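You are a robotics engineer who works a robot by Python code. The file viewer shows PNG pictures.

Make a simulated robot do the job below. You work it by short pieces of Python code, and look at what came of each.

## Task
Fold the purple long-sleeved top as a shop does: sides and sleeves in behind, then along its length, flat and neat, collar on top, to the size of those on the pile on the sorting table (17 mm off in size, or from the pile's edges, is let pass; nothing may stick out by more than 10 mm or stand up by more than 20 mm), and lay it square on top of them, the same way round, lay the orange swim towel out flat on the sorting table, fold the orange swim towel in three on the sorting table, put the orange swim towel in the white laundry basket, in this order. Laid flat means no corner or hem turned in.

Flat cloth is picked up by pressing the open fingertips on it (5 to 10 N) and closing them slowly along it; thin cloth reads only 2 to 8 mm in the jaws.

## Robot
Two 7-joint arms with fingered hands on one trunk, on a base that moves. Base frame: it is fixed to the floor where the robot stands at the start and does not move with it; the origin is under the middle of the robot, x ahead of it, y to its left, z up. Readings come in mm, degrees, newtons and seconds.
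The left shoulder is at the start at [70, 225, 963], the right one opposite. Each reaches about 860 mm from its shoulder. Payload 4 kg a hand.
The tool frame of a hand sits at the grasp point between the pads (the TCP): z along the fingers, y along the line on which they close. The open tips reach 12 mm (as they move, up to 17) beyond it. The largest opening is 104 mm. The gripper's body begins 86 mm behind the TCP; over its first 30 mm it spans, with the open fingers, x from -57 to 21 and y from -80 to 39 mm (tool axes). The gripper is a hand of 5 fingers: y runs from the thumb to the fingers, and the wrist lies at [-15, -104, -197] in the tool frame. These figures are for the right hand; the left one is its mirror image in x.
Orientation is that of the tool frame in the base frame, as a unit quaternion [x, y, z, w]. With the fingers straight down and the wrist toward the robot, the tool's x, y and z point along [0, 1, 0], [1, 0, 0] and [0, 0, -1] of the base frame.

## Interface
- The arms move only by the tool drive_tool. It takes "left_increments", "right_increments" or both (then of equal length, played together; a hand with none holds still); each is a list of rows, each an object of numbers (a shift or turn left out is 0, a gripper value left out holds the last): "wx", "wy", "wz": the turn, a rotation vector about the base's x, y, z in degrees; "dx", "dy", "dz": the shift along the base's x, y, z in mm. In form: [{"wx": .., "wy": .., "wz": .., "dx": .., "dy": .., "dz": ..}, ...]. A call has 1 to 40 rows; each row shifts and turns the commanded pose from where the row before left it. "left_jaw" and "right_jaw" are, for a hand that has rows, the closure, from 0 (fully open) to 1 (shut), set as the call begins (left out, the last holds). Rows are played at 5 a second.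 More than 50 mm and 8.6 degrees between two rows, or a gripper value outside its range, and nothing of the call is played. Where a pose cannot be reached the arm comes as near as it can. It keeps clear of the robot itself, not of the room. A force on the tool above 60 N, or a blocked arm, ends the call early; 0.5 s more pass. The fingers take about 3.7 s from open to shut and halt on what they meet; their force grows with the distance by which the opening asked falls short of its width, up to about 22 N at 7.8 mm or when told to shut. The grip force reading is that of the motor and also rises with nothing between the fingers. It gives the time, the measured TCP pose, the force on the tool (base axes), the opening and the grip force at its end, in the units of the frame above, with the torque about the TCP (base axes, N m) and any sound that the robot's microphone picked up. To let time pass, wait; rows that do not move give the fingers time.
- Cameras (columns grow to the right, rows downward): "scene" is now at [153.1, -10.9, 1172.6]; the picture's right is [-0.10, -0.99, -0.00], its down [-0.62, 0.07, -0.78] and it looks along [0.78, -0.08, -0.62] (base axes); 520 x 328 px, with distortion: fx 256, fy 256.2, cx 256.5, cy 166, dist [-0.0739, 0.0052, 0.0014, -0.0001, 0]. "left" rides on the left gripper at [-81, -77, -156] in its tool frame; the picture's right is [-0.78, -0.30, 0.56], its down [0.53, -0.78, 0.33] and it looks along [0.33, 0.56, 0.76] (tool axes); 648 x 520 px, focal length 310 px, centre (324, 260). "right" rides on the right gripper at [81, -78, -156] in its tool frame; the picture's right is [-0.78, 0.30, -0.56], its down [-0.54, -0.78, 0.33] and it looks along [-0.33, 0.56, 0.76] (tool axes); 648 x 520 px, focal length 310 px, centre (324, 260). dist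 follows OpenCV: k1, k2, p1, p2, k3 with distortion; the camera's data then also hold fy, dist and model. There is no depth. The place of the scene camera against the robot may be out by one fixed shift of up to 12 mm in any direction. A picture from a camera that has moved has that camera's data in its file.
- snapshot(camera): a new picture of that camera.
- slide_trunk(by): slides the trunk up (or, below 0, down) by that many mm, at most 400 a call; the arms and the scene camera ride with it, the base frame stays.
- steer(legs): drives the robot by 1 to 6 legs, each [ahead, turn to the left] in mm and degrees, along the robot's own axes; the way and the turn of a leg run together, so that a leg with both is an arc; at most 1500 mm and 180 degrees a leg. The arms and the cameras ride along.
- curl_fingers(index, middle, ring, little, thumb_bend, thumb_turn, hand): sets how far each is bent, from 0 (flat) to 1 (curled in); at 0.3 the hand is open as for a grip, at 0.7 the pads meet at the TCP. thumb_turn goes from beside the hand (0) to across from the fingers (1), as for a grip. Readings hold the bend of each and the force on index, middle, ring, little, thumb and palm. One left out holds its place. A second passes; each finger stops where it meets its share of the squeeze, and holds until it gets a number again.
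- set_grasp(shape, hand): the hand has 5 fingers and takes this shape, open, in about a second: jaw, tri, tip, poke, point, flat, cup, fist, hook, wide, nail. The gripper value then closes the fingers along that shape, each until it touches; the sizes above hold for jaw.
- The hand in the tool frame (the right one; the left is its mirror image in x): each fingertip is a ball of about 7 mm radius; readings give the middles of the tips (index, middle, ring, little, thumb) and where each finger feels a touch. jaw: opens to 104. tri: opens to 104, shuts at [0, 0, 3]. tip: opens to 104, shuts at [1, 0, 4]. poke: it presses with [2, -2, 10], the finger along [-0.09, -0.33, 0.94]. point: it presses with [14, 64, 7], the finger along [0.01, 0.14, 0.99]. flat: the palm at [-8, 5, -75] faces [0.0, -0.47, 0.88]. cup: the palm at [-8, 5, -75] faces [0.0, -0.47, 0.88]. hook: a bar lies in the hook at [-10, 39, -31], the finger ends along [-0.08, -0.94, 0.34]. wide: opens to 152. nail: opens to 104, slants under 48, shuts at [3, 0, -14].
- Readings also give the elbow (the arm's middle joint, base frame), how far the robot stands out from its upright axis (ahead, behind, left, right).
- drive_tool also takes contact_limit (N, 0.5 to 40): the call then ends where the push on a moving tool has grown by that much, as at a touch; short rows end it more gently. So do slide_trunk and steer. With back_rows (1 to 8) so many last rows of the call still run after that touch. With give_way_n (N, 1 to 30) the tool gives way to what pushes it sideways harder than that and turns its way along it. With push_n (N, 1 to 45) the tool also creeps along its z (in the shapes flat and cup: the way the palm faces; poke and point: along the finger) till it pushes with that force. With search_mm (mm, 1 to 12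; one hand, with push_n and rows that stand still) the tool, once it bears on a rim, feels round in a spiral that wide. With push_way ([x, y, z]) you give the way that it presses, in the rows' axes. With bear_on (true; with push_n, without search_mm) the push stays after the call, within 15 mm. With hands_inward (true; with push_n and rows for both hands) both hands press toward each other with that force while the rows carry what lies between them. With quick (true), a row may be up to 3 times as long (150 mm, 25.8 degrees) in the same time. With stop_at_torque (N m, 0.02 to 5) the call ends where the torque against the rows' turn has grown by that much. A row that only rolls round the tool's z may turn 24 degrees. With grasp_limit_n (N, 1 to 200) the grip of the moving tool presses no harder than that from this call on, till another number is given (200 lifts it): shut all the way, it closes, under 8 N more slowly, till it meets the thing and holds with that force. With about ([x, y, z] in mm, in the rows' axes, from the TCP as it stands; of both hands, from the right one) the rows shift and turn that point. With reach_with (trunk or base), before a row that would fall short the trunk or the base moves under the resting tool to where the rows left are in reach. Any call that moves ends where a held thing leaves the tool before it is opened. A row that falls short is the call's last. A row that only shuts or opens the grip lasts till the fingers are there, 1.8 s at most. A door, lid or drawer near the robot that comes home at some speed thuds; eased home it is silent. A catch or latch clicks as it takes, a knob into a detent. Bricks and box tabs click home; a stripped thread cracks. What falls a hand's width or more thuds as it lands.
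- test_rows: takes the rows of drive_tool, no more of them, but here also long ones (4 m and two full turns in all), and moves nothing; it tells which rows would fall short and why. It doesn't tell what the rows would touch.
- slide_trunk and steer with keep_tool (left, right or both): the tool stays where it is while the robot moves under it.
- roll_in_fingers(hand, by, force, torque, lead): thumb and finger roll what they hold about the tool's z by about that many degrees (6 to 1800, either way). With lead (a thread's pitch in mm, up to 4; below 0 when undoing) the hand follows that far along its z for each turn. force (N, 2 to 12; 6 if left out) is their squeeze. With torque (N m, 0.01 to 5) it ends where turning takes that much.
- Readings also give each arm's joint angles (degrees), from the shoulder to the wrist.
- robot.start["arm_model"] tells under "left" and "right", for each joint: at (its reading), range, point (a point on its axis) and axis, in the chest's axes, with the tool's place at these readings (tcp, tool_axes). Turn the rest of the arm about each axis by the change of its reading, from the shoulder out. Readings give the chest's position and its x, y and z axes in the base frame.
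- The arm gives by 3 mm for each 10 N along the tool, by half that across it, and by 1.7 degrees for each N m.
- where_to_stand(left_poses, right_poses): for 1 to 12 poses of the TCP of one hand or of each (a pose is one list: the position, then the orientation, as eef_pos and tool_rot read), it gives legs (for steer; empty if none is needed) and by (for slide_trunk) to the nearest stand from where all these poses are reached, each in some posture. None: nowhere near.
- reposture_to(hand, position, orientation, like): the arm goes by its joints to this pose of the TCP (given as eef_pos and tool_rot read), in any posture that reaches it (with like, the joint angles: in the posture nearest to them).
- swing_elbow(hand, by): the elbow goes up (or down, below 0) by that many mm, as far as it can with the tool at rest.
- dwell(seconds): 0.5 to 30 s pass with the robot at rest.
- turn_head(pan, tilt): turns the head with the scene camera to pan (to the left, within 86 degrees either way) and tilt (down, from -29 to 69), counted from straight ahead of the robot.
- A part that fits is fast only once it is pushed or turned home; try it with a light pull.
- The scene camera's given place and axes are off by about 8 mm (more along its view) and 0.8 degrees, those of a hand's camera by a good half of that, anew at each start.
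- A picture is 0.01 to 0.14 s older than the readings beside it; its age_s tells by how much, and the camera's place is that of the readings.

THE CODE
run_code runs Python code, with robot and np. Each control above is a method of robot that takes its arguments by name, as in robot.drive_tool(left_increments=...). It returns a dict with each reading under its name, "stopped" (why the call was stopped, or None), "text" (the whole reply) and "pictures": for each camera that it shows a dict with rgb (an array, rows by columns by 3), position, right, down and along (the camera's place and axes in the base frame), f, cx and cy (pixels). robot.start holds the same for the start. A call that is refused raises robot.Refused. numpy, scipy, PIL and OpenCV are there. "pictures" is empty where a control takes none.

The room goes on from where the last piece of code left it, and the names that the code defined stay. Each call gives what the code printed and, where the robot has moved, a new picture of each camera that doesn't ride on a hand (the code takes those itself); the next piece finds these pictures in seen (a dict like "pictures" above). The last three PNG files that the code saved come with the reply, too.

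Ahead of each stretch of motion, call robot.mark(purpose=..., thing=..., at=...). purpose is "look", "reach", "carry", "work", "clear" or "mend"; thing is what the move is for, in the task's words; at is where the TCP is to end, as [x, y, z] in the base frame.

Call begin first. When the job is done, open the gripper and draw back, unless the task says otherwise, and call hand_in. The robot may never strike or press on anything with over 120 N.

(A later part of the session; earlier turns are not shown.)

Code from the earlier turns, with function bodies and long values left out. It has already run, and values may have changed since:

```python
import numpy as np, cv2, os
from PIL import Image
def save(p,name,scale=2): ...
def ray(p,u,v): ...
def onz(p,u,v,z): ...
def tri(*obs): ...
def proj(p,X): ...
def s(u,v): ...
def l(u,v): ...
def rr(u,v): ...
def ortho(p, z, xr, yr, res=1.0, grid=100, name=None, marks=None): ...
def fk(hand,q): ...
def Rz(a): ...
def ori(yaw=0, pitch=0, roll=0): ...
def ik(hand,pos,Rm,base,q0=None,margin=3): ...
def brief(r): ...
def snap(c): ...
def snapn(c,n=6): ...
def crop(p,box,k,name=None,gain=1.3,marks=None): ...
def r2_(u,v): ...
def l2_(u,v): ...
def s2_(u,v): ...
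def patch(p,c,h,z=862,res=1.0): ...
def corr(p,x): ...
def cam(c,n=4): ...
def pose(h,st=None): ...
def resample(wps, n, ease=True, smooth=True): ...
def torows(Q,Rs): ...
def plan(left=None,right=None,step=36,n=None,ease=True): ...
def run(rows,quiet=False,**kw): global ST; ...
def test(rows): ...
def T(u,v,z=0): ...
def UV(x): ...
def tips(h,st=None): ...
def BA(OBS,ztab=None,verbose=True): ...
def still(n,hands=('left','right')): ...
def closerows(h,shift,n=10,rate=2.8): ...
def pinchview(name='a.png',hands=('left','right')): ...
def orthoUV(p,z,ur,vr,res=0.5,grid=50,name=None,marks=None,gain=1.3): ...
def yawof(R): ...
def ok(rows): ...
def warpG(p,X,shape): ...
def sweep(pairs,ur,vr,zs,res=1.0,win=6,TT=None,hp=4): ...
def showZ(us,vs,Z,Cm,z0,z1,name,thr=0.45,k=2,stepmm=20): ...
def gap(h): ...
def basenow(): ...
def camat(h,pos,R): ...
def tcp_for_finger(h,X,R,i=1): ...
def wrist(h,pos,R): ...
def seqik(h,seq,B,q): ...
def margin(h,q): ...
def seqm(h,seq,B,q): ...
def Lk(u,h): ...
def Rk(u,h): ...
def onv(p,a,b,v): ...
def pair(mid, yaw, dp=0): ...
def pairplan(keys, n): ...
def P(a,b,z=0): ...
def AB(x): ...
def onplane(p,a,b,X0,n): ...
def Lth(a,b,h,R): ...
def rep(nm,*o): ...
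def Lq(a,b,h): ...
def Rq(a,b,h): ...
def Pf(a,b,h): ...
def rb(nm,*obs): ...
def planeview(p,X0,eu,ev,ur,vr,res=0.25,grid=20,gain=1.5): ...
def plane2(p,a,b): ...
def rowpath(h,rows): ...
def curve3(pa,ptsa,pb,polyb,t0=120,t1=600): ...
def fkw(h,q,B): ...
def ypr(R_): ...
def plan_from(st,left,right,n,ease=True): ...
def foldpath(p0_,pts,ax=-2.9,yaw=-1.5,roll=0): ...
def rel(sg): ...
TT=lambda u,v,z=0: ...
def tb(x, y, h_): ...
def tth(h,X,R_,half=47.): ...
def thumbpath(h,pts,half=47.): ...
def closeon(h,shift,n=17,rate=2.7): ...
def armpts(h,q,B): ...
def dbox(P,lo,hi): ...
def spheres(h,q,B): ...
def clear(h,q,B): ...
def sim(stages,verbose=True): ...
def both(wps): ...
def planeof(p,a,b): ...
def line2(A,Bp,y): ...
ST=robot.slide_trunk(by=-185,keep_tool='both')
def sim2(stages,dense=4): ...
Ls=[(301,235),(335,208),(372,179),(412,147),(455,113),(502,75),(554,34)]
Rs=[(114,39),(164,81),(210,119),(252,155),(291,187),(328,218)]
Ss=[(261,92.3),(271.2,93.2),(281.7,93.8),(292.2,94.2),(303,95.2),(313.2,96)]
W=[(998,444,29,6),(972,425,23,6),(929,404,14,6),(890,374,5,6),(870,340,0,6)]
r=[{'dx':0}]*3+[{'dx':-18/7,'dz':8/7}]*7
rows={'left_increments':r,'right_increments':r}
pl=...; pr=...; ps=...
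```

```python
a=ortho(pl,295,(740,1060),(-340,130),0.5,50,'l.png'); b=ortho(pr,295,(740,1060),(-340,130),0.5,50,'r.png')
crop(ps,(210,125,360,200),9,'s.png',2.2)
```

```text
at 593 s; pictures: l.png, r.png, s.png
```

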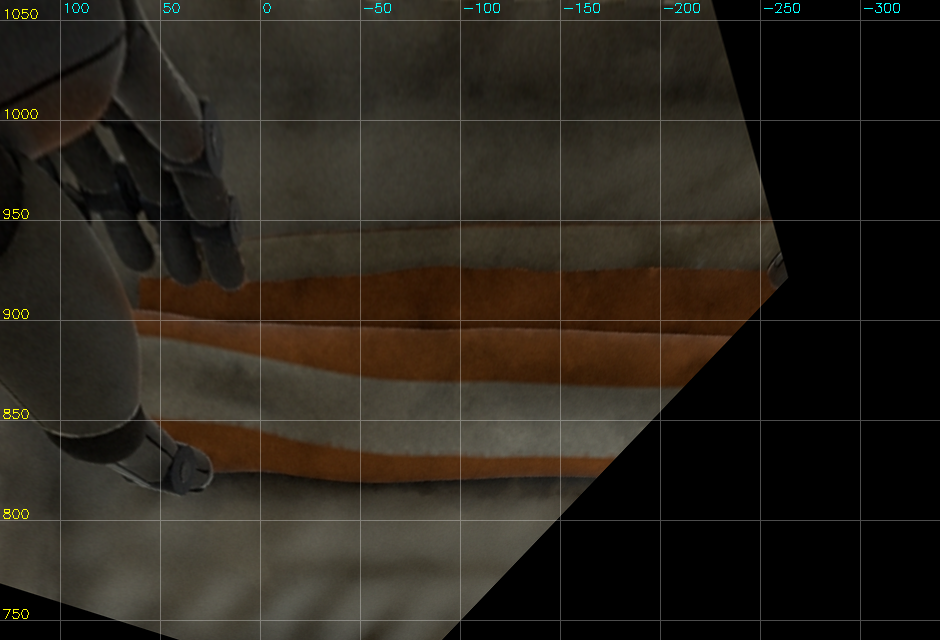

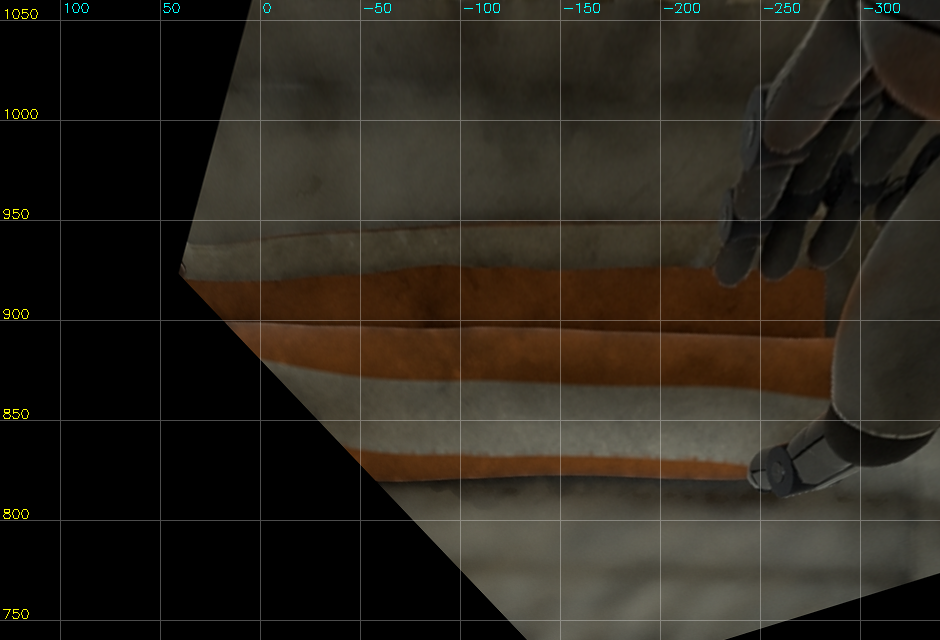

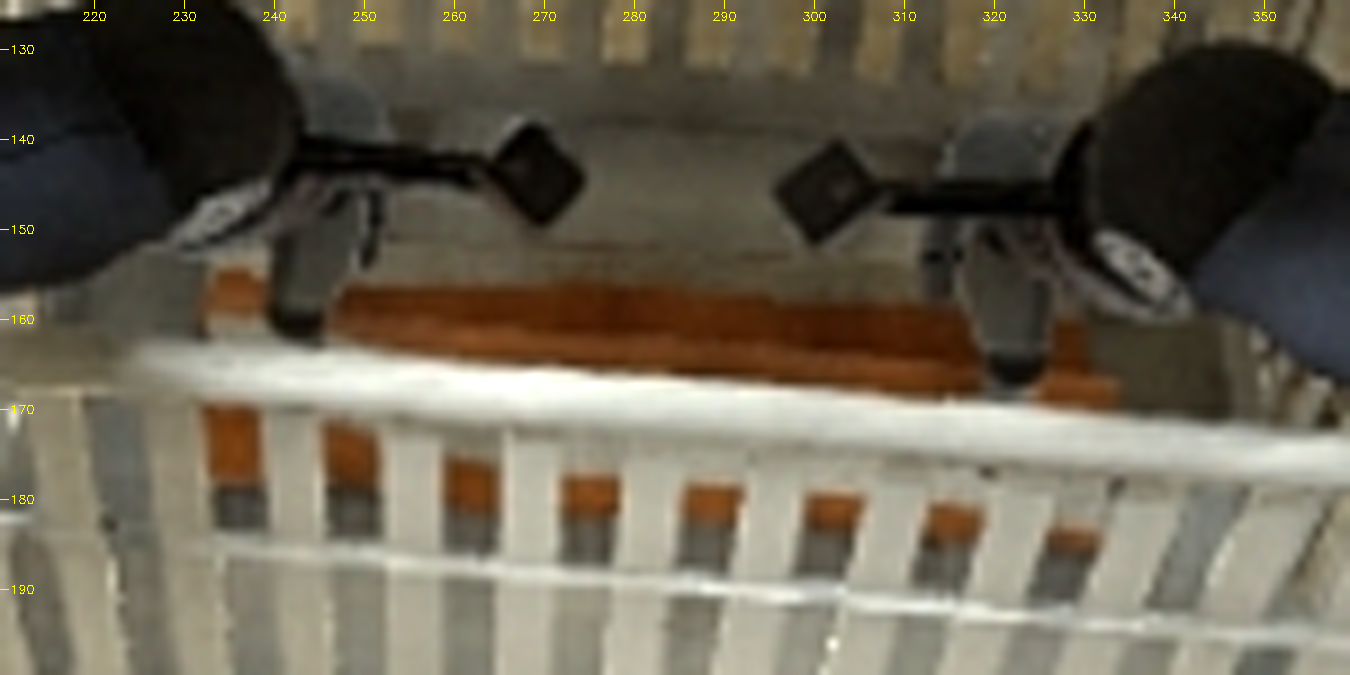

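```python
def colprof(p,y,z=295,xr=(790,990)):
    xs=np.arange(xr[0],xr[1],0.5); P=np.array([[x,y+d,z] for x in xs for d in (-4,-2,0,2,4)]); uv,_=proj(p,P)
    im=np.asarray(p['rgb']).astype(np.float32)
    c=cv2.remap(im,uv[:,0].astype(np.float32).reshape(-1,5),uv[:,1].astype(np.float32).reshape(-1,5),cv2.INTER_LINEAR).mean(1)
    return xs,c
def xz(pa,xa,pb,xb,y,z=295):
    A=np.array(pa['position'])[[0,2]];Bq=np.array(pb['position'])[[0,2]]
    d1=np.array([xa,z])-A; d2=np.array([xb,z])-Bq
    t=np.linalg.solve(np.array([d1,-d2]).T,Bq-A); return A+t[0]*d1
o_s=ortho(ps,295,(740,1060),(-340,130),0.5,50,None)
im=np.clip(np.asarray(Image.fromarray(o_s)).astype(float)*2.4,0,255).astype(np.uint8)
for gx in range(750,1060,50):
    r_=int((1060-gx)/.5); cv2.line(im,(0,r_),(25,r_),(255,255,0),1); cv2.putText(im,str(gx),(28,r_+4),0,0.45,(255,255,0),1)
Image.fromarray(im).save('s.png')
for y in (-60,-110,-160):
    for nm,p_ in (('L',pl),('S',ps)):
        xs,c=colprof(p_,y); rat=c[:,0]/(c[:,2]+1)
        o=rat>1.9; ed=xs[1:][o[1:]!=o[:-1]]
        g=np.gradient(cv2.GaussianBlur(c[:,0].reshape(-1,1),(1,9),0).ravel()); m=(xs>875)&(xs<915)
        print(y,nm,'orange edges',ed,'step',xs[m][g[m].argmin()])
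print(pl['position'],pr['position'],ps['position'])
crop(pl,(270,230,400,400),7,'l.png',3.0); crop(pr,(270,230,400,400),7,'r.png',3.0)
```

```text
-60 L orange edges [818.  833.5 870.5 925. ] step 896.5
-60 S orange edges [880.  921.5 961.  963.5] step 876.0
-110 L orange edges [821.5 832.  869.5 927.  947.  949.5] step 896.0
-110 S orange edges [880.  930.5] step 876.0
-160 L orange edges [822.5 832.  867.5 925.5 948.  949. ] step 895.0
-160 S orange edges [878.5 924.5] step 875.5
[763.4 -61.9 508.3] [ 767.  -155.1  500.1] [296.1 -79.9 984.8]
at 593 s; pictures: s.png, l.png, r.png
```

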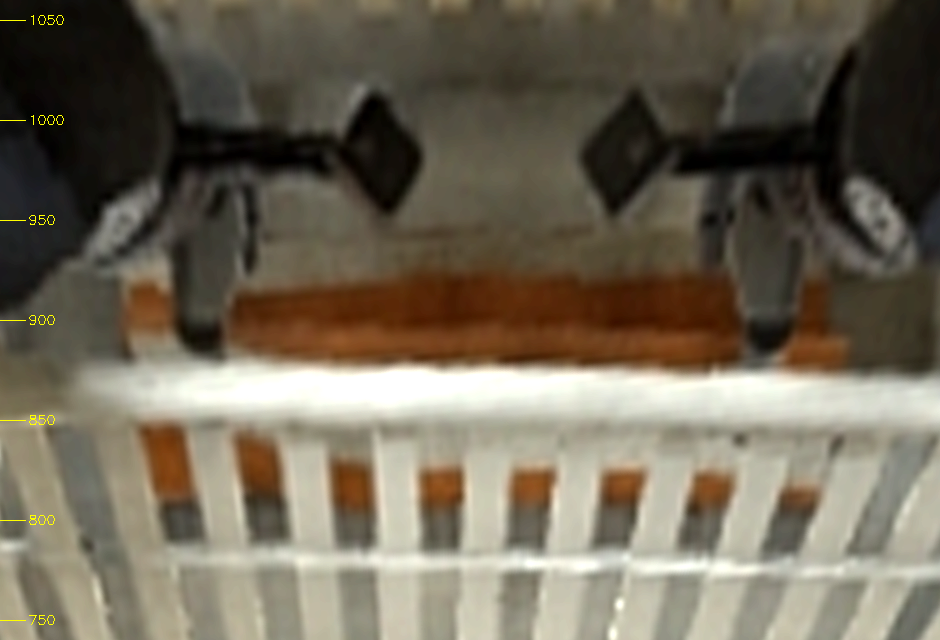

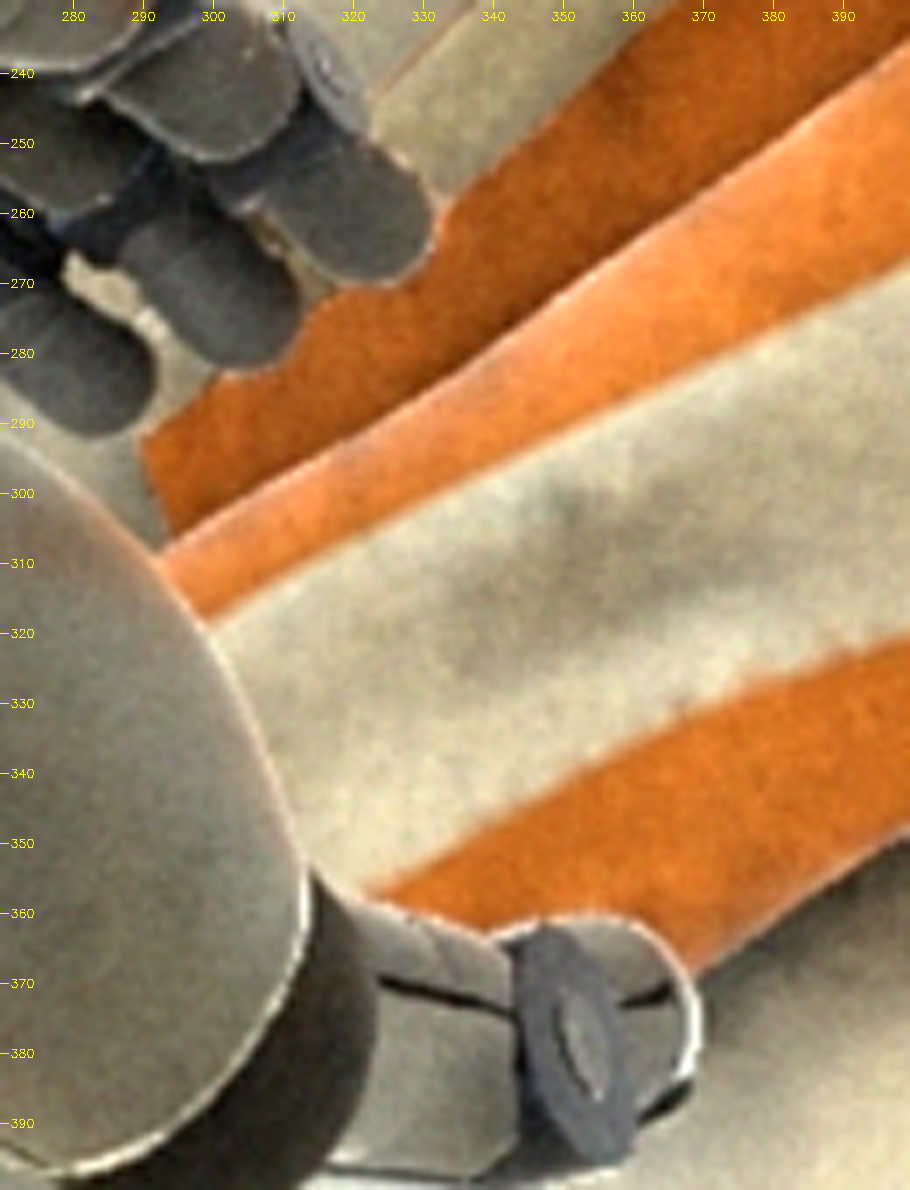

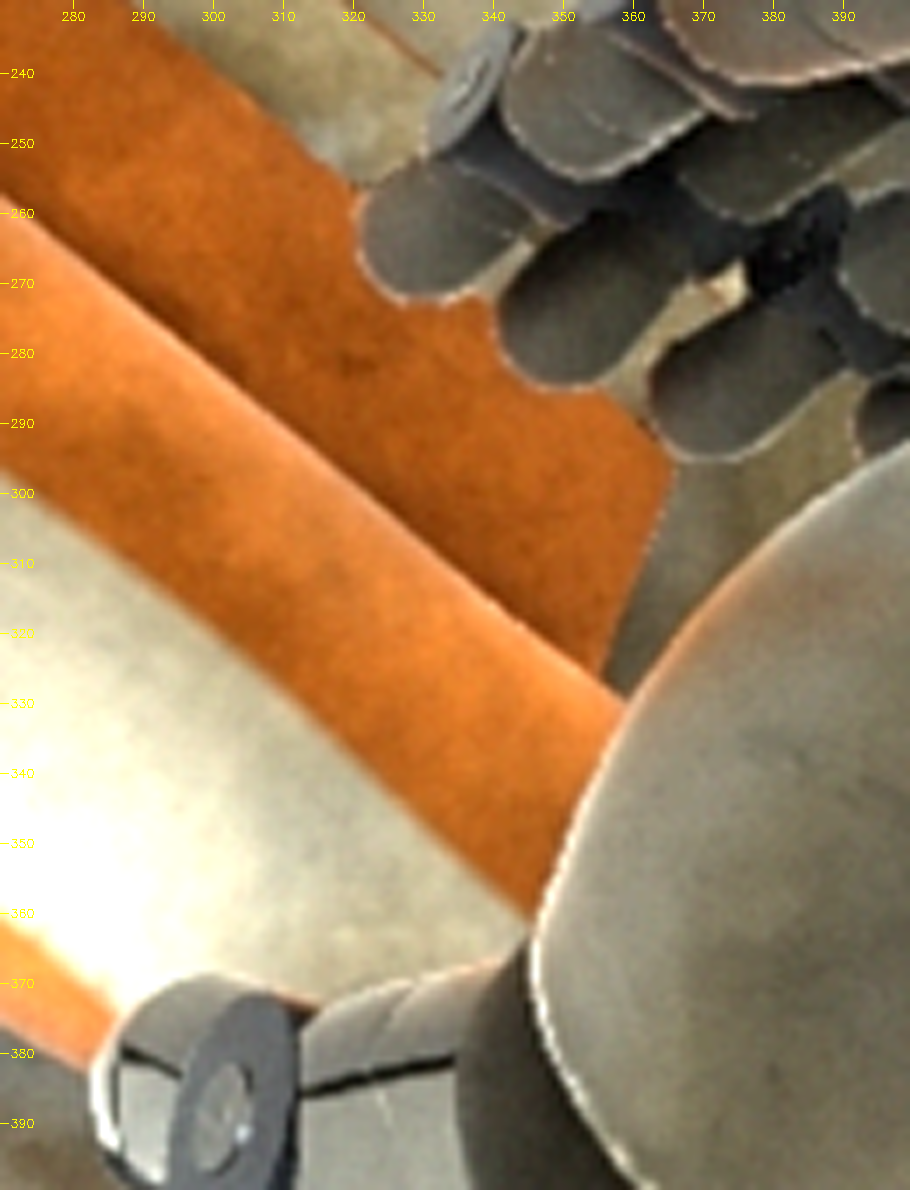

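```python
pl=cam('left',8); pr=cam('right',8)
crop(pl,(380,20,620,200),5,'l.png',3.2); crop(pr,(40,20,340,260),4,'r.png',3.2)
def zscan(xr,yr,zs):
    out=[]
    for z in zs:
        a=ortho(pl,z,xr,yr,0.5,0).astype(np.float32); b=ortho(pr,z,xr,yr,0.5,0).astype(np.float32)
        f=lambda m:(lambda g:(g-cv2.GaussianBlur(g,(0,0),sigmaX=14,sigmaY=0.1)))(cv2.GaussianBlur(np.log(m.sum(2)+10),(0,0),1.2))
        a,b=f(a),f(b); out.append(float((a*b).sum()/np.sqrt((a*a).sum()*(b*b).sum())))
    return zs[int(np.argmax(out))],round(max(out),2)
zs=np.arange(255,335,1.0)
for nm,xr in (('floor near',(775,812)),('flap white',(836,864)),('flap edge',(872,892)),('dark',(900,920)),('dark edge',(918,934)),('far white',(930,945)),('floor far',(960,1000))):
    print(nm,zscan(xr,(-150,-75) if xr[0]<860 else (-190,-25),zs))
```

```text
floor near (np.float64(334.0), 0.05)
flap white (np.float64(296.0), 0.42)
flap edge (np.float64(290.0), 0.07)
dark (np.float64(290.0), 0.46)
dark edge (np.float64(293.0), 0.26)
far white (np.float64(288.0), 0.22)
floor far (np.float64(280.0), 0.15)
at 593 s; pictures: l.png, r.png
```

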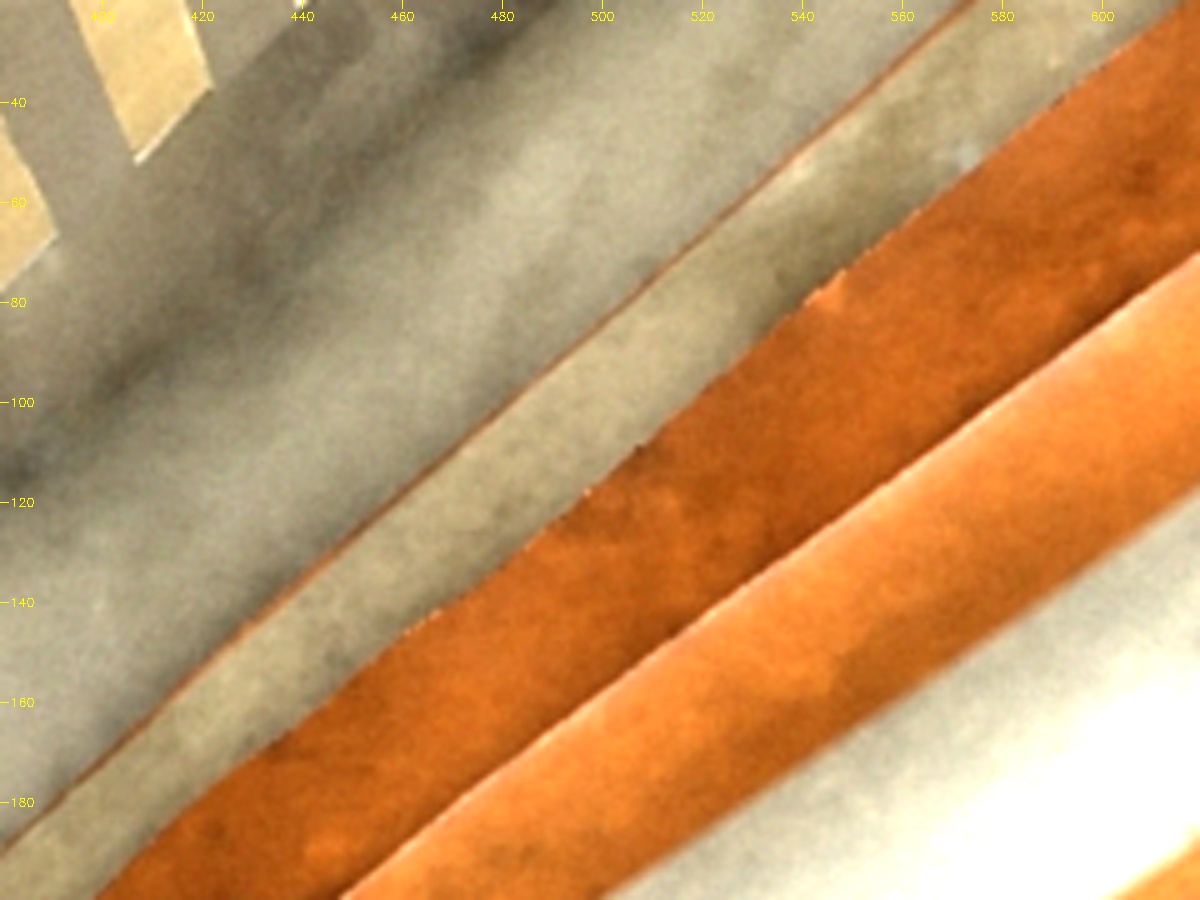

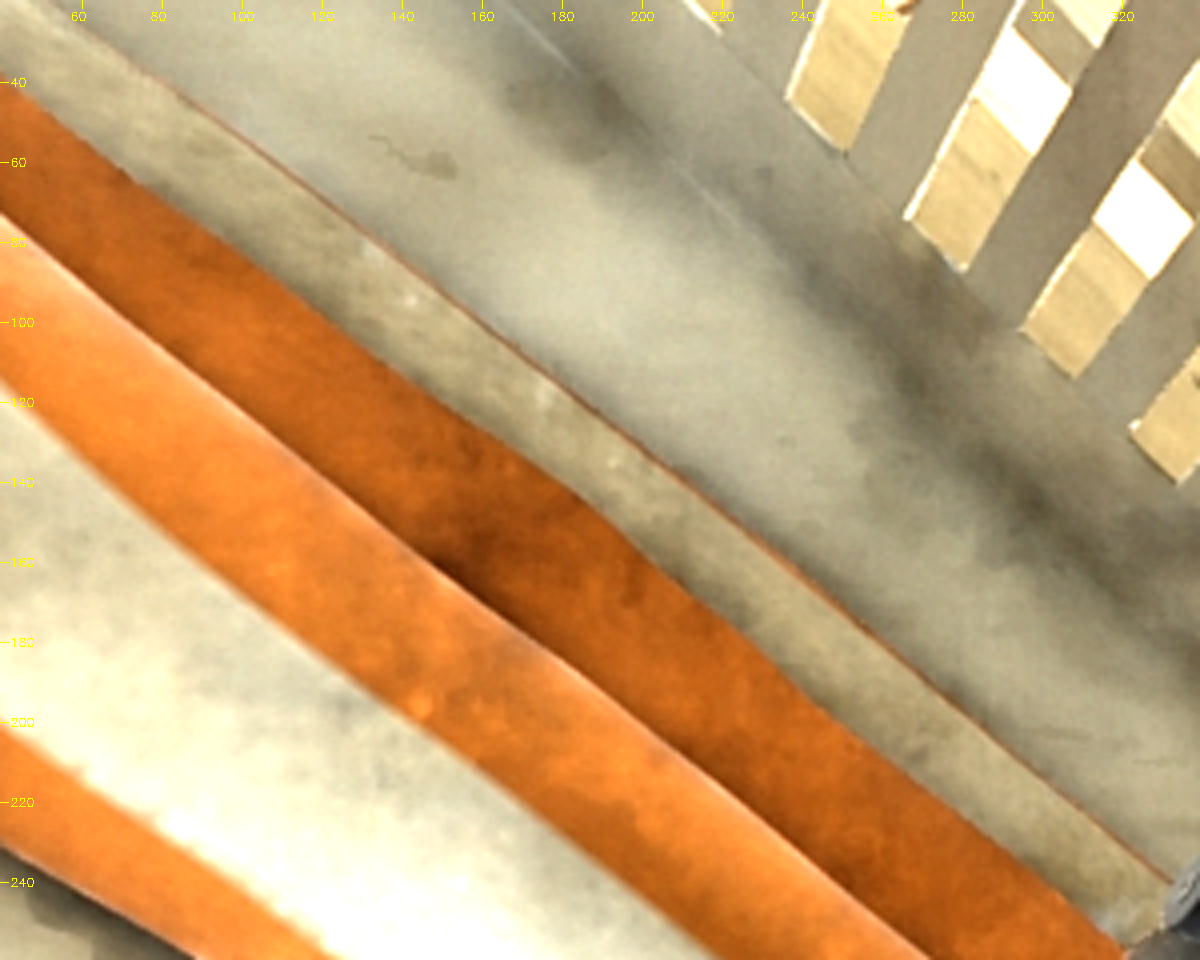

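```python
print(ST['left_fingertips'],ST['right_fingertips'],ST['left_bend'],ST['right_bend'])
def spheres(h,q,B):
    s_,e_,w_,t_,R_=armpts(h,q,B); sx=1 if h=='right' else -1
    P=[];r=[];nm=[]
    for a in np.linspace(0,1,12): P.append(s_+(e_-s_)*a); r.append(55); nm.append('up')
    for a in np.linspace(0,1,32): P.append(e_+(w_-e_)*a); r.append(46-10*a); nm.append('fore')
    for v,rr,n_ in [((-15,-75,-160),38,'cuff'),((-15,-40,-120),38,'palm'),((-15,5,-85),38,'back'),((-15,25,-45),25,'knuck'),((0,-40,-60),22,'thumb'),((85,-86,-166),24,'cam')]:
        P.append(t_+R_@np.array([sx*v[0],v[1],v[2]])); r.append(rr); nm.append(n_)
    return np.array(P),np.array(r),nm
WALLS=[((702,-350,280),(724,135,492)),((1036,-350,280),(1064,135,492)),((702,117,280),(1064,135,492)),((702,-356,280),(1064,-338,492))]
def sim3(B,stages):
    for h,y,yw in (('left',14,2),('right',-236,0)):
        q=np.array(ST[h+'_joint angles'],float)
        for x,z,pit in stages:
            for _ in range(2): q,e,ea=ik(h,(x,y,z),ori(yw,pit,0),B,q)
            print(' ',h[0],(x,z,pit),'err',round(e+5*ea),'m',round(margin(h,q)),'el',np.round(armpts(h,q,B)[1]).astype(int).tolist(),clear(h,q,B))
B=basenow(); print([clear(h,ST[h+'_joint angles'],B) for h in ('left','right')])
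for dx,dz in ((110,0),(80,0),(110,40)):
    print(dx,dz); sim3((B[0]+dx,B[1],B[2],B[3]+dz),[(930,330,-5),(930,298,-5),(965,298,-5),(912,298,-3),(878,298,-3)])
```

```text
[[-5.8, 38.2, 4.1], [10.7, 38.4, 3.7], [27.7, 39.1, 0.4], [42.8, 41.1, -12.0], [-0.2, -39.4, 3.1]] [[5.6, 38.7, 4.9], [-11.2, 39.6, 4.5], [-28.7, 38.8, -0.5], [-43.1, 40.0, -12.2], [-0.7, -39.5, 3.8]] [0.46, 0.46, 0.46, 0.46, 0.45, 0.99] [0.46, 0.46, 0.46, 0.46, 0.46, 0.99]
['tab 129(up) bas 16(cam)', 'tab 131(up) bas 17(cam)']
110 0
  l (930, 330, -5) err 0 m 42 el [621, 220, 634] tab 86(up) bas 41(fore)
  l (930, 298, -5) err 0 m 39 el [618, 206, 621] tab 93(up) bas 20(fore)
  l (965, 298, -5) err 0 m 32 el [628, 165, 625] tab 89(up) bas 17(knuck)
  l (912, 298, -3) err 0 m 43 el [607, 225, 612] tab 99(up) bas 12(fore)
  l (878, 298, -3) err 0 m 47 el [594, 248, 607] tab 104(up) bas -1(fore)
  r (930, 330, -5) err 0 m 47 el [613, -432, 638] tab 86(up) bas 42(fore)
  r (930, 298, -5) err 0 m 44 el [610, -418, 624] tab 93(up) bas 21(fore)
  r (965, 298, -5) err 0 m 37 el [623, -379, 626] tab 89(up) bas 17(knuck)
  r (912, 298, -3) err 0 m 48 el [597, -437, 615] tab 101(up) bas 11(fore)
  r (878, 298, -3) err 0 m 52 el [582, -460, 611] tab 107(up) bas -1(fore)
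80 0
  l (930, 330, -5) err 0 m 37 el [601, 192, 638] tab 95(up) bas 46(fore)
  l (930, 298, -5) err 0 m 34 el [597, 173, 625] tab 103(up) bas 23(fore)
  l (965, 298, -5) err 1 m 5 el [603, 78, 640] tab 93(up) bas 18(knuck)
  l (912, 298, -3) err 0 m 38 el [581, 197, 606] tab 117(up) bas 6(fore)
  l (878, 298, -3) err 0 m 43 el [567, 226, 598] tab 124(up) bas -5(fore)
  r (930, 330, -5) err 0 m 42 el [594, -404, 640] tab 96(up) bas 46(fore)
  r (930, 298, -5) err 0 m 38 el [592, -386, 626] tab 104(up) bas 23(fore)
  r (965, 298, -5) err 0 m 17 el [603, -316, 633] tab 98(up) bas 17(knuck)
  r (912, 298, -3) err 0 m 43 el [575, -410, 611] tab 116(up) bas 7(fore)
  r (878, 298, -3) err 0 m 48 el [560, -438, 605] tab 124(up) bas -4(fore)
110 40
  l (930, 330, -5) err 0 m 39 el [617, 201, 657] tab 60(up) bas 49(fore)
  l (930, 298, -5) err 0 m 35 el [613, 181, 644] tab 67(up) bas 30(fore)
  l (965, 298, -5) err 0 m 21 el [621, 122, 650] tab 62(up) bas 17(knuck)
  l (912, 298, -3) err 0 m 39 el [599, 203, 631] tab 77(up) bas 16(fore)
  l (878, 298, -3) err 0 m 44 el [585, 230, 625] tab 84(up) bas 0(fore)
  r (930, 330, -5) err 0 m 43 el [610, -414, 660] tab 61(up) bas 48(palm)
  r (930, 298, -5) err 0 m 40 el [607, -394, 647] tab 68(up) bas 31(fore)
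  r (965, 298, -5) err 0 m 26 el [619, -341, 650] tab 63(up) bas 17(knuck)
  r (912, 298, -3) err 0 m 44 el [591, -416, 634] tab 79(up) bas 15(fore)
  r (878, 298, -3) err 0 m 48 el [575, -441, 628] tab 86(up) bas 0(fore)
at 593 s; pictures: none, as the robot has not moved
```

```python
robot.mark(purpose='mend',thing='orange swim towel',at=[952,-109,348])
ST=robot.steer(legs=[[100,0]]); brief(ST); print(ST['left_elbow'],ST['right_elbow'],ST['stands out'])
B=basenow(); print([clear(h,ST[h+'_joint angles'],B) for h in ('left','right')])
pl=cam('left',8); pr=cam('right',8)
def gortho(p,z,name,xr=(780,1060),yr=(-340,130),marks=None,g=2.6):
    q=dict(p); q['rgb']=np.clip(np.asarray(p['rgb'],float)*g,0,255).astype(np.uint8)
    return ortho(q,z,xr,yr,0.4,50,name,marks)
gortho(pl,290,'l.png'); gortho(pr,290,'r.png');
```

```text
t 594.2 stop None base [261.2, -91.4, -0.3] chest [261.4, -92.8, 785.3]
  left [952.6   7.  348.2] [0.745, 0.667, 0.001, 0.001] F [ 0.6 -3.5  0.1] w 63.2 gf 0.0 ff [0.0, 0.1, 0.1, 0.0, 0.0, 0.0] q [63, 18, -86, 58, 41, -45, 51]
  right [ 952.6 -228.1  348.2] [0.671, 0.741, 0.001, -0.002] F [2.3 0.3 0.8] w 63.8 gf 0.1 ff [0.0, 0.1, 0.0, 0.1, 0.0, 0.0] q [63, 22, -85, 59, 43, -44, 49]
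[618.0, 216.0, 642.0] [610.0, -424.0, 644.0] [760.0, 270.0, 380.0, 400.0]
['tab 84(up) bas 31(knuck)', 'tab 86(up) bas 32(knuck)']
at 594 s; pictures: scene, l.png, r.png
```

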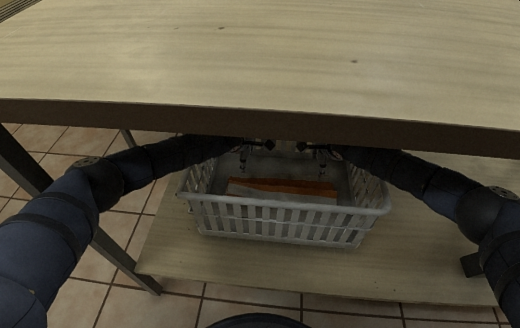

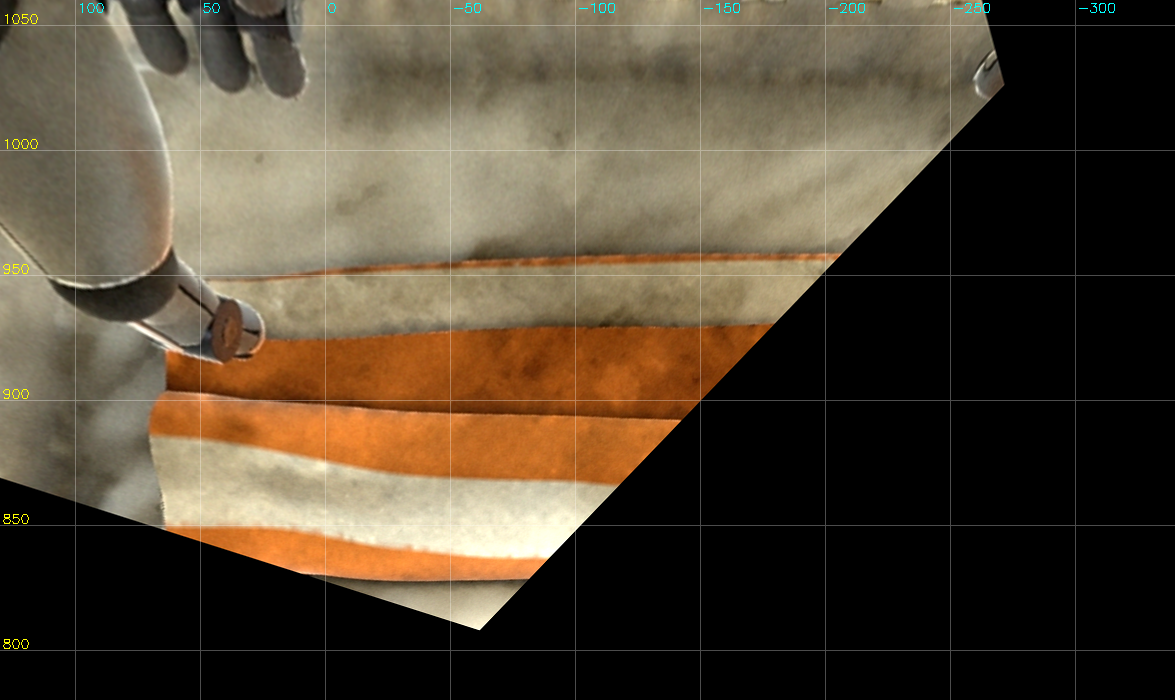

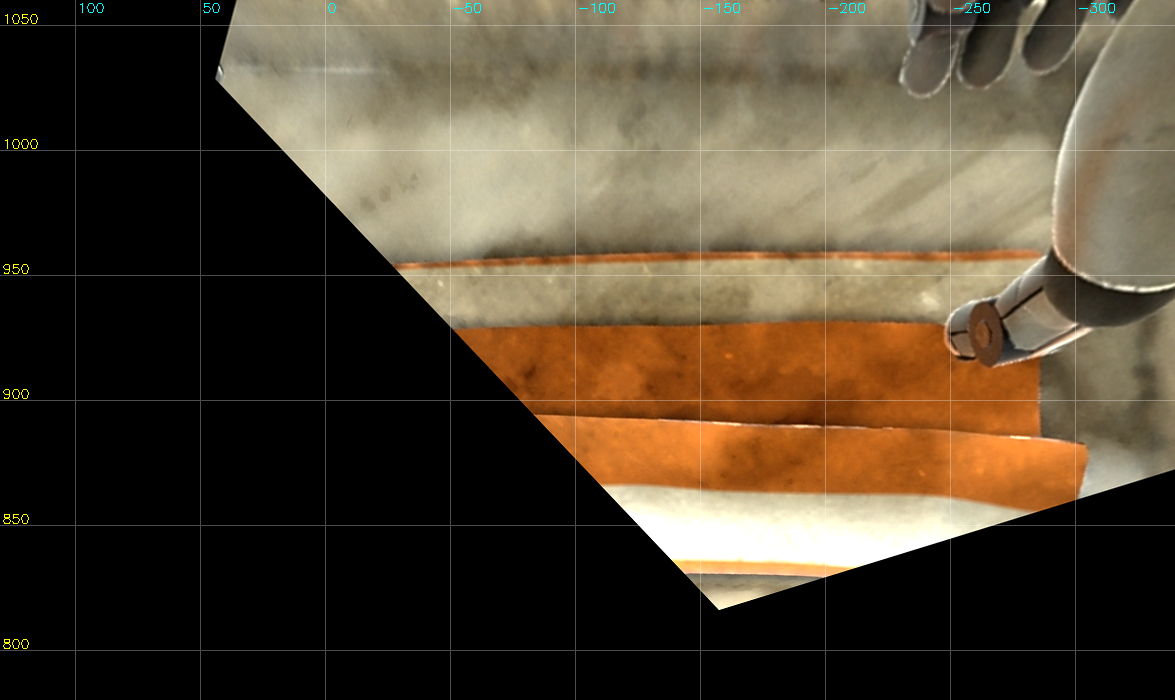

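```python
robot.mark(purpose='mend',thing='orange swim towel',at=[930,-110,312])
ST=robot.swing_elbow(hand='left',by=35); ST=robot.swing_elbow(hand='right',by=35)
print(ST['left_elbow'],ST['right_elbow'])
rows=plan(left=[((926.5,13,312),ori(2,-5,0))],right=[((933.5,-235,312),ori(0,-5,0))],n=10)
if ok(rows):
    run(rows,left_jaw=0.95,right_jaw=0.95); print(gap('left'),gap('right'),ST['left_elbow'],ST['right_elbow'])
    B=basenow(); print([clear(h,ST[h+'_joint angles'],B) for h in ('left','right')])
    print(np.round(tips('left'),1),np.round(tips('right'),1))
    pl=cam('left',8); pr=cam('right',8)
    mk=lambda h:np.array([[t[0],t[1],289] for t in tips(h)])
    gortho(pl,290,'l.png',marks=mk('left')); gortho(pr,290,'r.png',marks=mk('right'))
    sim3(B,[(930,298,-5),(965,298,-5),(940,298,-1.5),(912,298,-1)])
```

```text
[632.0, 214.0, 672.0] [624.0, -423.0, 675.0]
t 598.2 stop None base [261.1, -91.4, -0.3] chest [261.4, -92.9, 785.4]
  left [926.8  12.7 312.5] [0.694, 0.719, -0.031, -0.032] F [ 1.  -2.2  0.4] w 5.0 gf 0.2 ff [0.1, 0.0, 0.1, 0.0, 0.0, 0.1] q [67, 16, -101, 56, 48, -46, 66]
  right [ 933.1 -234.7  311.7] [0.705, 0.708, -0.03, -0.032] F [2.2 2.  1.9] w 4.8 gf 0.1 ff [0.0, 0.0, 0.1, 0.1, 0.1, 0.0] q [67, 20, -100, 56, 50, -42, 58]
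20.2 22.0 [628.0, 204.0, 657.0] [621.0, -412.0, 658.0]
['tab 74(up) bas 39(fore)', 'tab 77(up) bas 37(fore)']
[[936.8   7.5 307.5]
 [934.9  24.  307.9]
 [936.7  40.7 310.3]
 [938.2  55.9 323.4]
 [916.6  11.9 310.2]] [[ 942.3 -228.5  306.7]
 [ 943.8 -245.2  307. ]
 [ 944.5 -263.1  309.4]
 [ 946.  -276.3  322.4]
 [ 921.9 -234.6  309.9]]
  l (930, 298, -5) err 0 m 38 el [627, 196, 649] tab 79(up) bas 29(fore)
  l (965, 298, -5) err 0 m 30 el [630, 152, 643] tab 81(up) bas 17(knuck)
  l (940, 298, -1.5) err 0 m 38 el [623, 195, 641] tab 83(up) bas 24(fore)
  l (912, 298, -1) err 0 m 42 el [616, 221, 640] tab 86(up) bas 16(fore)
  r (930, 298, -5) err 0 m 42 el [618, -407, 650] tab 81(up) bas 29(fore)
  r (965, 298, -5) err 0 m 34 el [625, -364, 643] tab 82(up) bas 17(knuck)
  r (940, 298, -1.5) err 0 m 42 el [614, -407, 641] tab 86(up) bas 24(fore)
  r (912, 298, -1) err 0 m 47 el [603, -433, 639] tab 90(up) bas 14(fore)
at 598 s; pictures: scene, l.png, r.png
```

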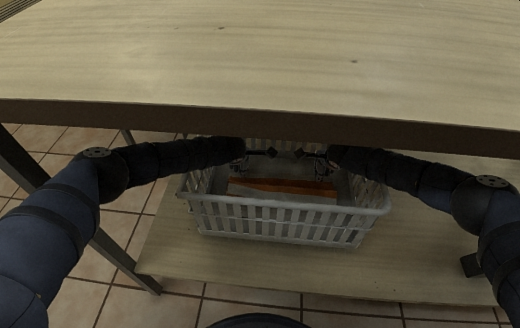

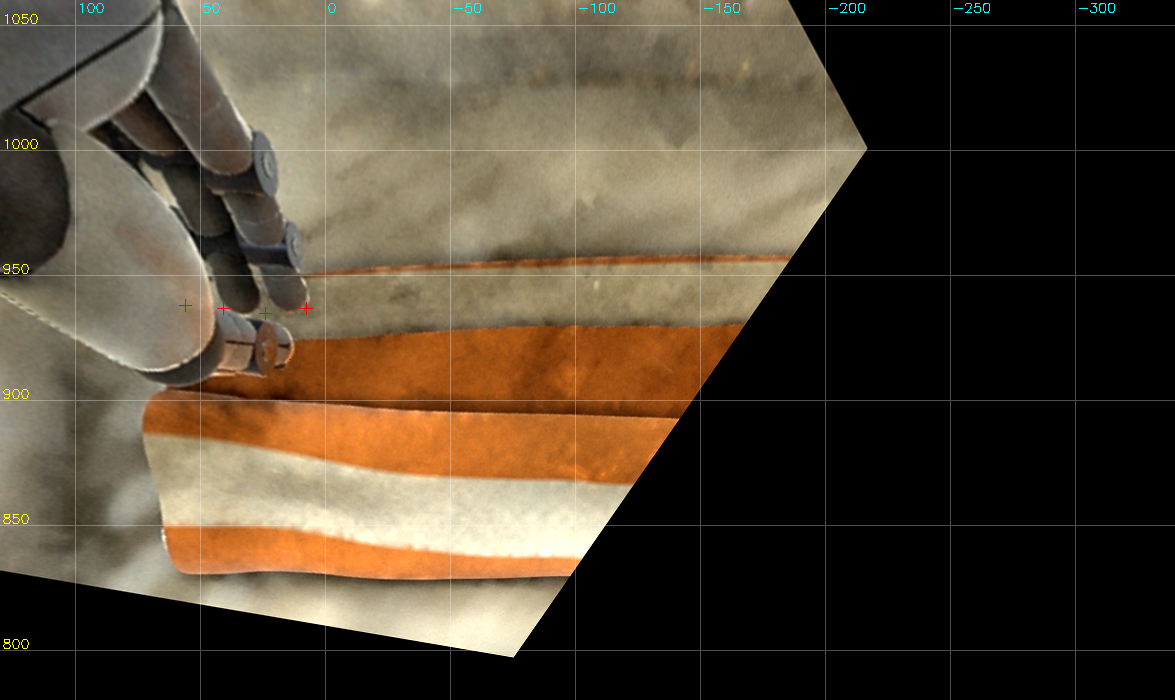

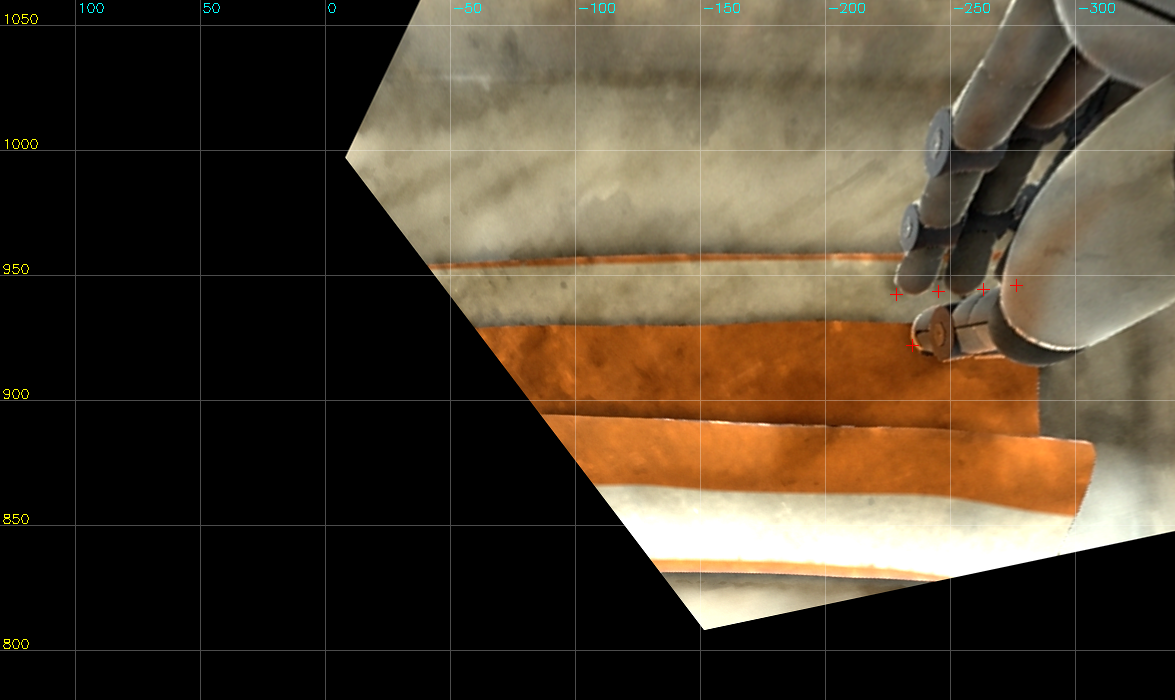

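```python
robot.mark(purpose='mend',thing='orange swim towel',at=[964,-111,297])
z=[{'dx':0}]*6
run({'left_increments':z,'right_increments':z},push_n=6,push_way=[0,0,-1])
if ST['stopped'] is None and pose('left')[0][2]<304 and pose('right')[0][2]<304:
    rows={'left_increments':[{'dx':37/7}]*7,'right_increments':[{'dx':31/7}]*7}
    run(rows,push_n=6,push_way=[0,0,-1])
B=basenow(); print([clear(h,ST[h+'_joint angles'],B) for h in ('left','right')],ST['left_elbow'],ST['right_elbow'])
print(np.round(tips('left'),1),np.round(tips('right'),1))
pl=cam('left',8); pr=cam('right',8)
gortho(pl,290,'l.png',marks=mk('left')); gortho(pr,290,'r.png',marks=mk('right'));
```

```text
t 599.8 stop None base [261.1, -91.4, -0.3] chest [261.4, -92.8, 785.4]
  left [926.5  12.9 297.9] [0.694, 0.719, -0.031, -0.032] F [ 0.3 -1.9 -0.4] w 4.8 gf 0.0 ff [0.0, 0.1, 0.0, 0.0, 0.0, 0.0] q [66, 15, -101, 53, 47, -44, 65]
  right [ 933.4 -234.5  305.7] [0.705, 0.708, -0.03, -0.032] F [1.6 1.9 2.2] w 4.8 gf 0.1 ff [0.0, 0.0, 0.0, 0.0, 0.0, 0.0] q [66, 19, -99, 54, 50, -41, 58]
['tab 79(up) bas 29(fore)', 'tab 79(up) bas 34(fore)'] [626.0, 197.0, 648.0] [620.0, -408.0, 654.0]
[[936.5   7.7 292.9]
 [934.6  24.2 293.3]
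 [936.4  40.9 295.7]
 [937.9  56.1 308.8]
 [916.3  12.1 295.6]] [[ 942.6 -228.3  300.7]
 [ 944.1 -245.   301. ]
 [ 944.8 -262.9  303.4]
 [ 946.3 -276.1  316.4]
 [ 922.2 -234.4  303.9]]
at 600 s; pictures: scene, l.png, r.png
```

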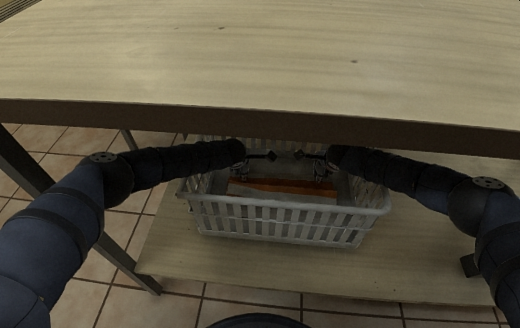

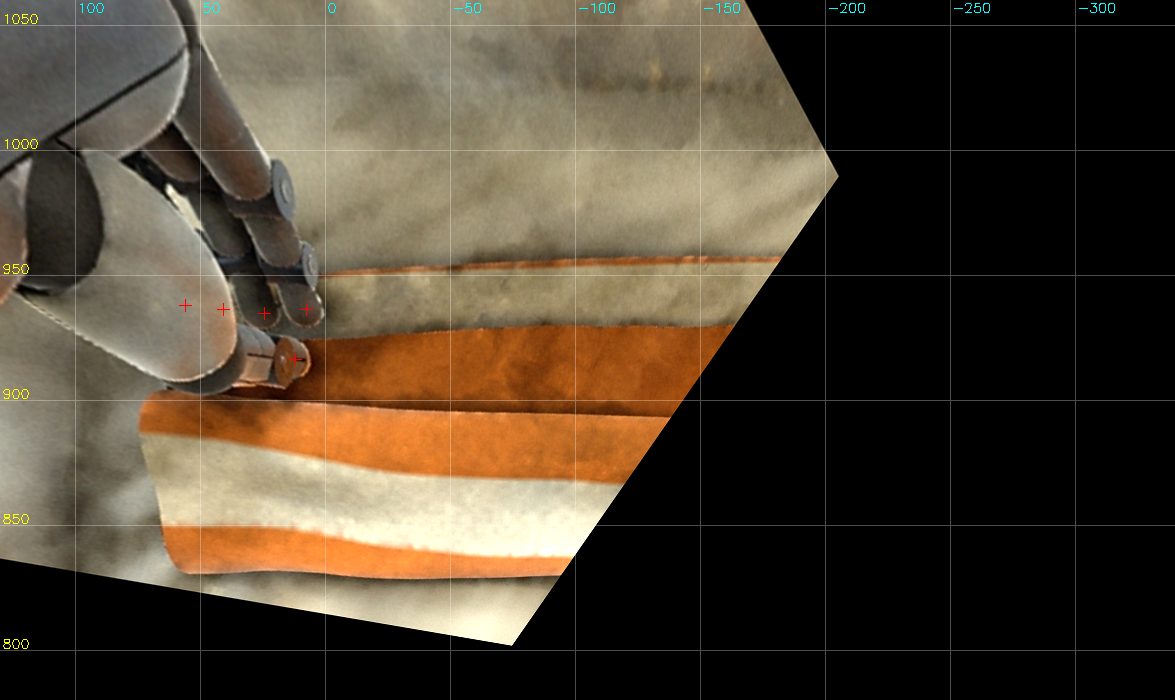

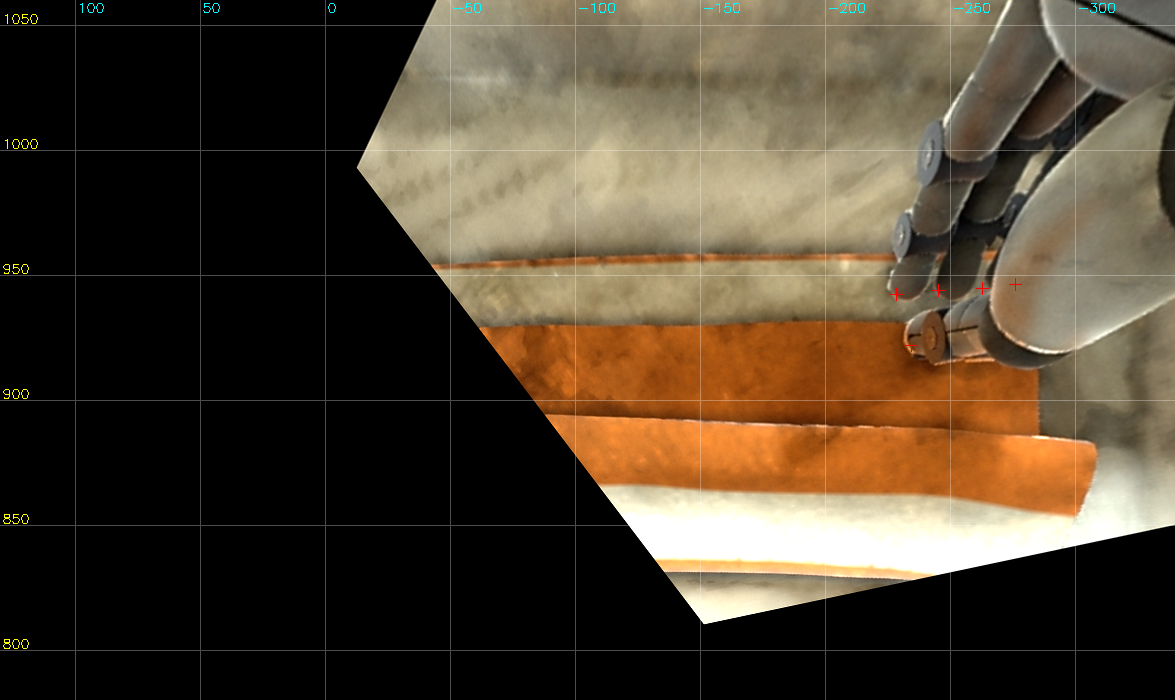

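```python
run({'left_increments':[{'dz':0}]*8,'right_increments':[{'dz':-3},{'dz':-3}]+[{'dz':0}]*6},push_n=7,push_way=[0,0,-1])
print(ST['left_mean force'],ST['right_mean force'])
B=basenow(); print([clear(h,ST[h+'_joint angles'],B) for h in ('left','right')],ST['left_elbow'],ST['right_elbow'])
print(np.round(tips('left'),1),np.round(tips('right'),1))
```

```text
t 601.8 stop None base [261.1, -91.4, -0.3] chest [260.9, -92.9, 785.5]
  left [927.   12.4 285.2] [0.695, 0.718, -0.03, -0.032] F [1.  0.9 6. ] w 6.4 gf 0.0 ff [0.0, 0.1, 0.1, 0.1, 0.0, 0.1] q [64, 14, -100, 50, 47, -42, 64]
  right [ 933.5 -235.1  293.2] [0.705, 0.708, -0.029, -0.031] F [2.7 1.8 2. ] w 4.8 gf 0.1 ff [0.0, 0.0, 0.1, 0.0, 0.0, 0.0] q [65, 18, -99, 51, 50, -40, 57]
[1.77, -0.14, 3.85] [2.74, 2.02, 2.07]
['tab 84(up) bas 23(fore)', 'tab 83(up) bas 26(fore)'] [624.0, 189.0, 640.0] [619.0, -401.0, 646.0]
[[935.4   6.6 280.2]
 [935.7  23.3 280.7]
 [936.5  40.  283.7]
 [938.5  55.5 296.2]
 [916.   12.  283.1]] [[ 942.7 -228.9  288.2]
 [ 944.2 -245.6  288.5]
 [ 944.9 -263.5  291. ]
 [ 946.3 -276.7  303.9]
 [ 923.5 -235.1  290.5]]
at 602 s; pictures: scene
```

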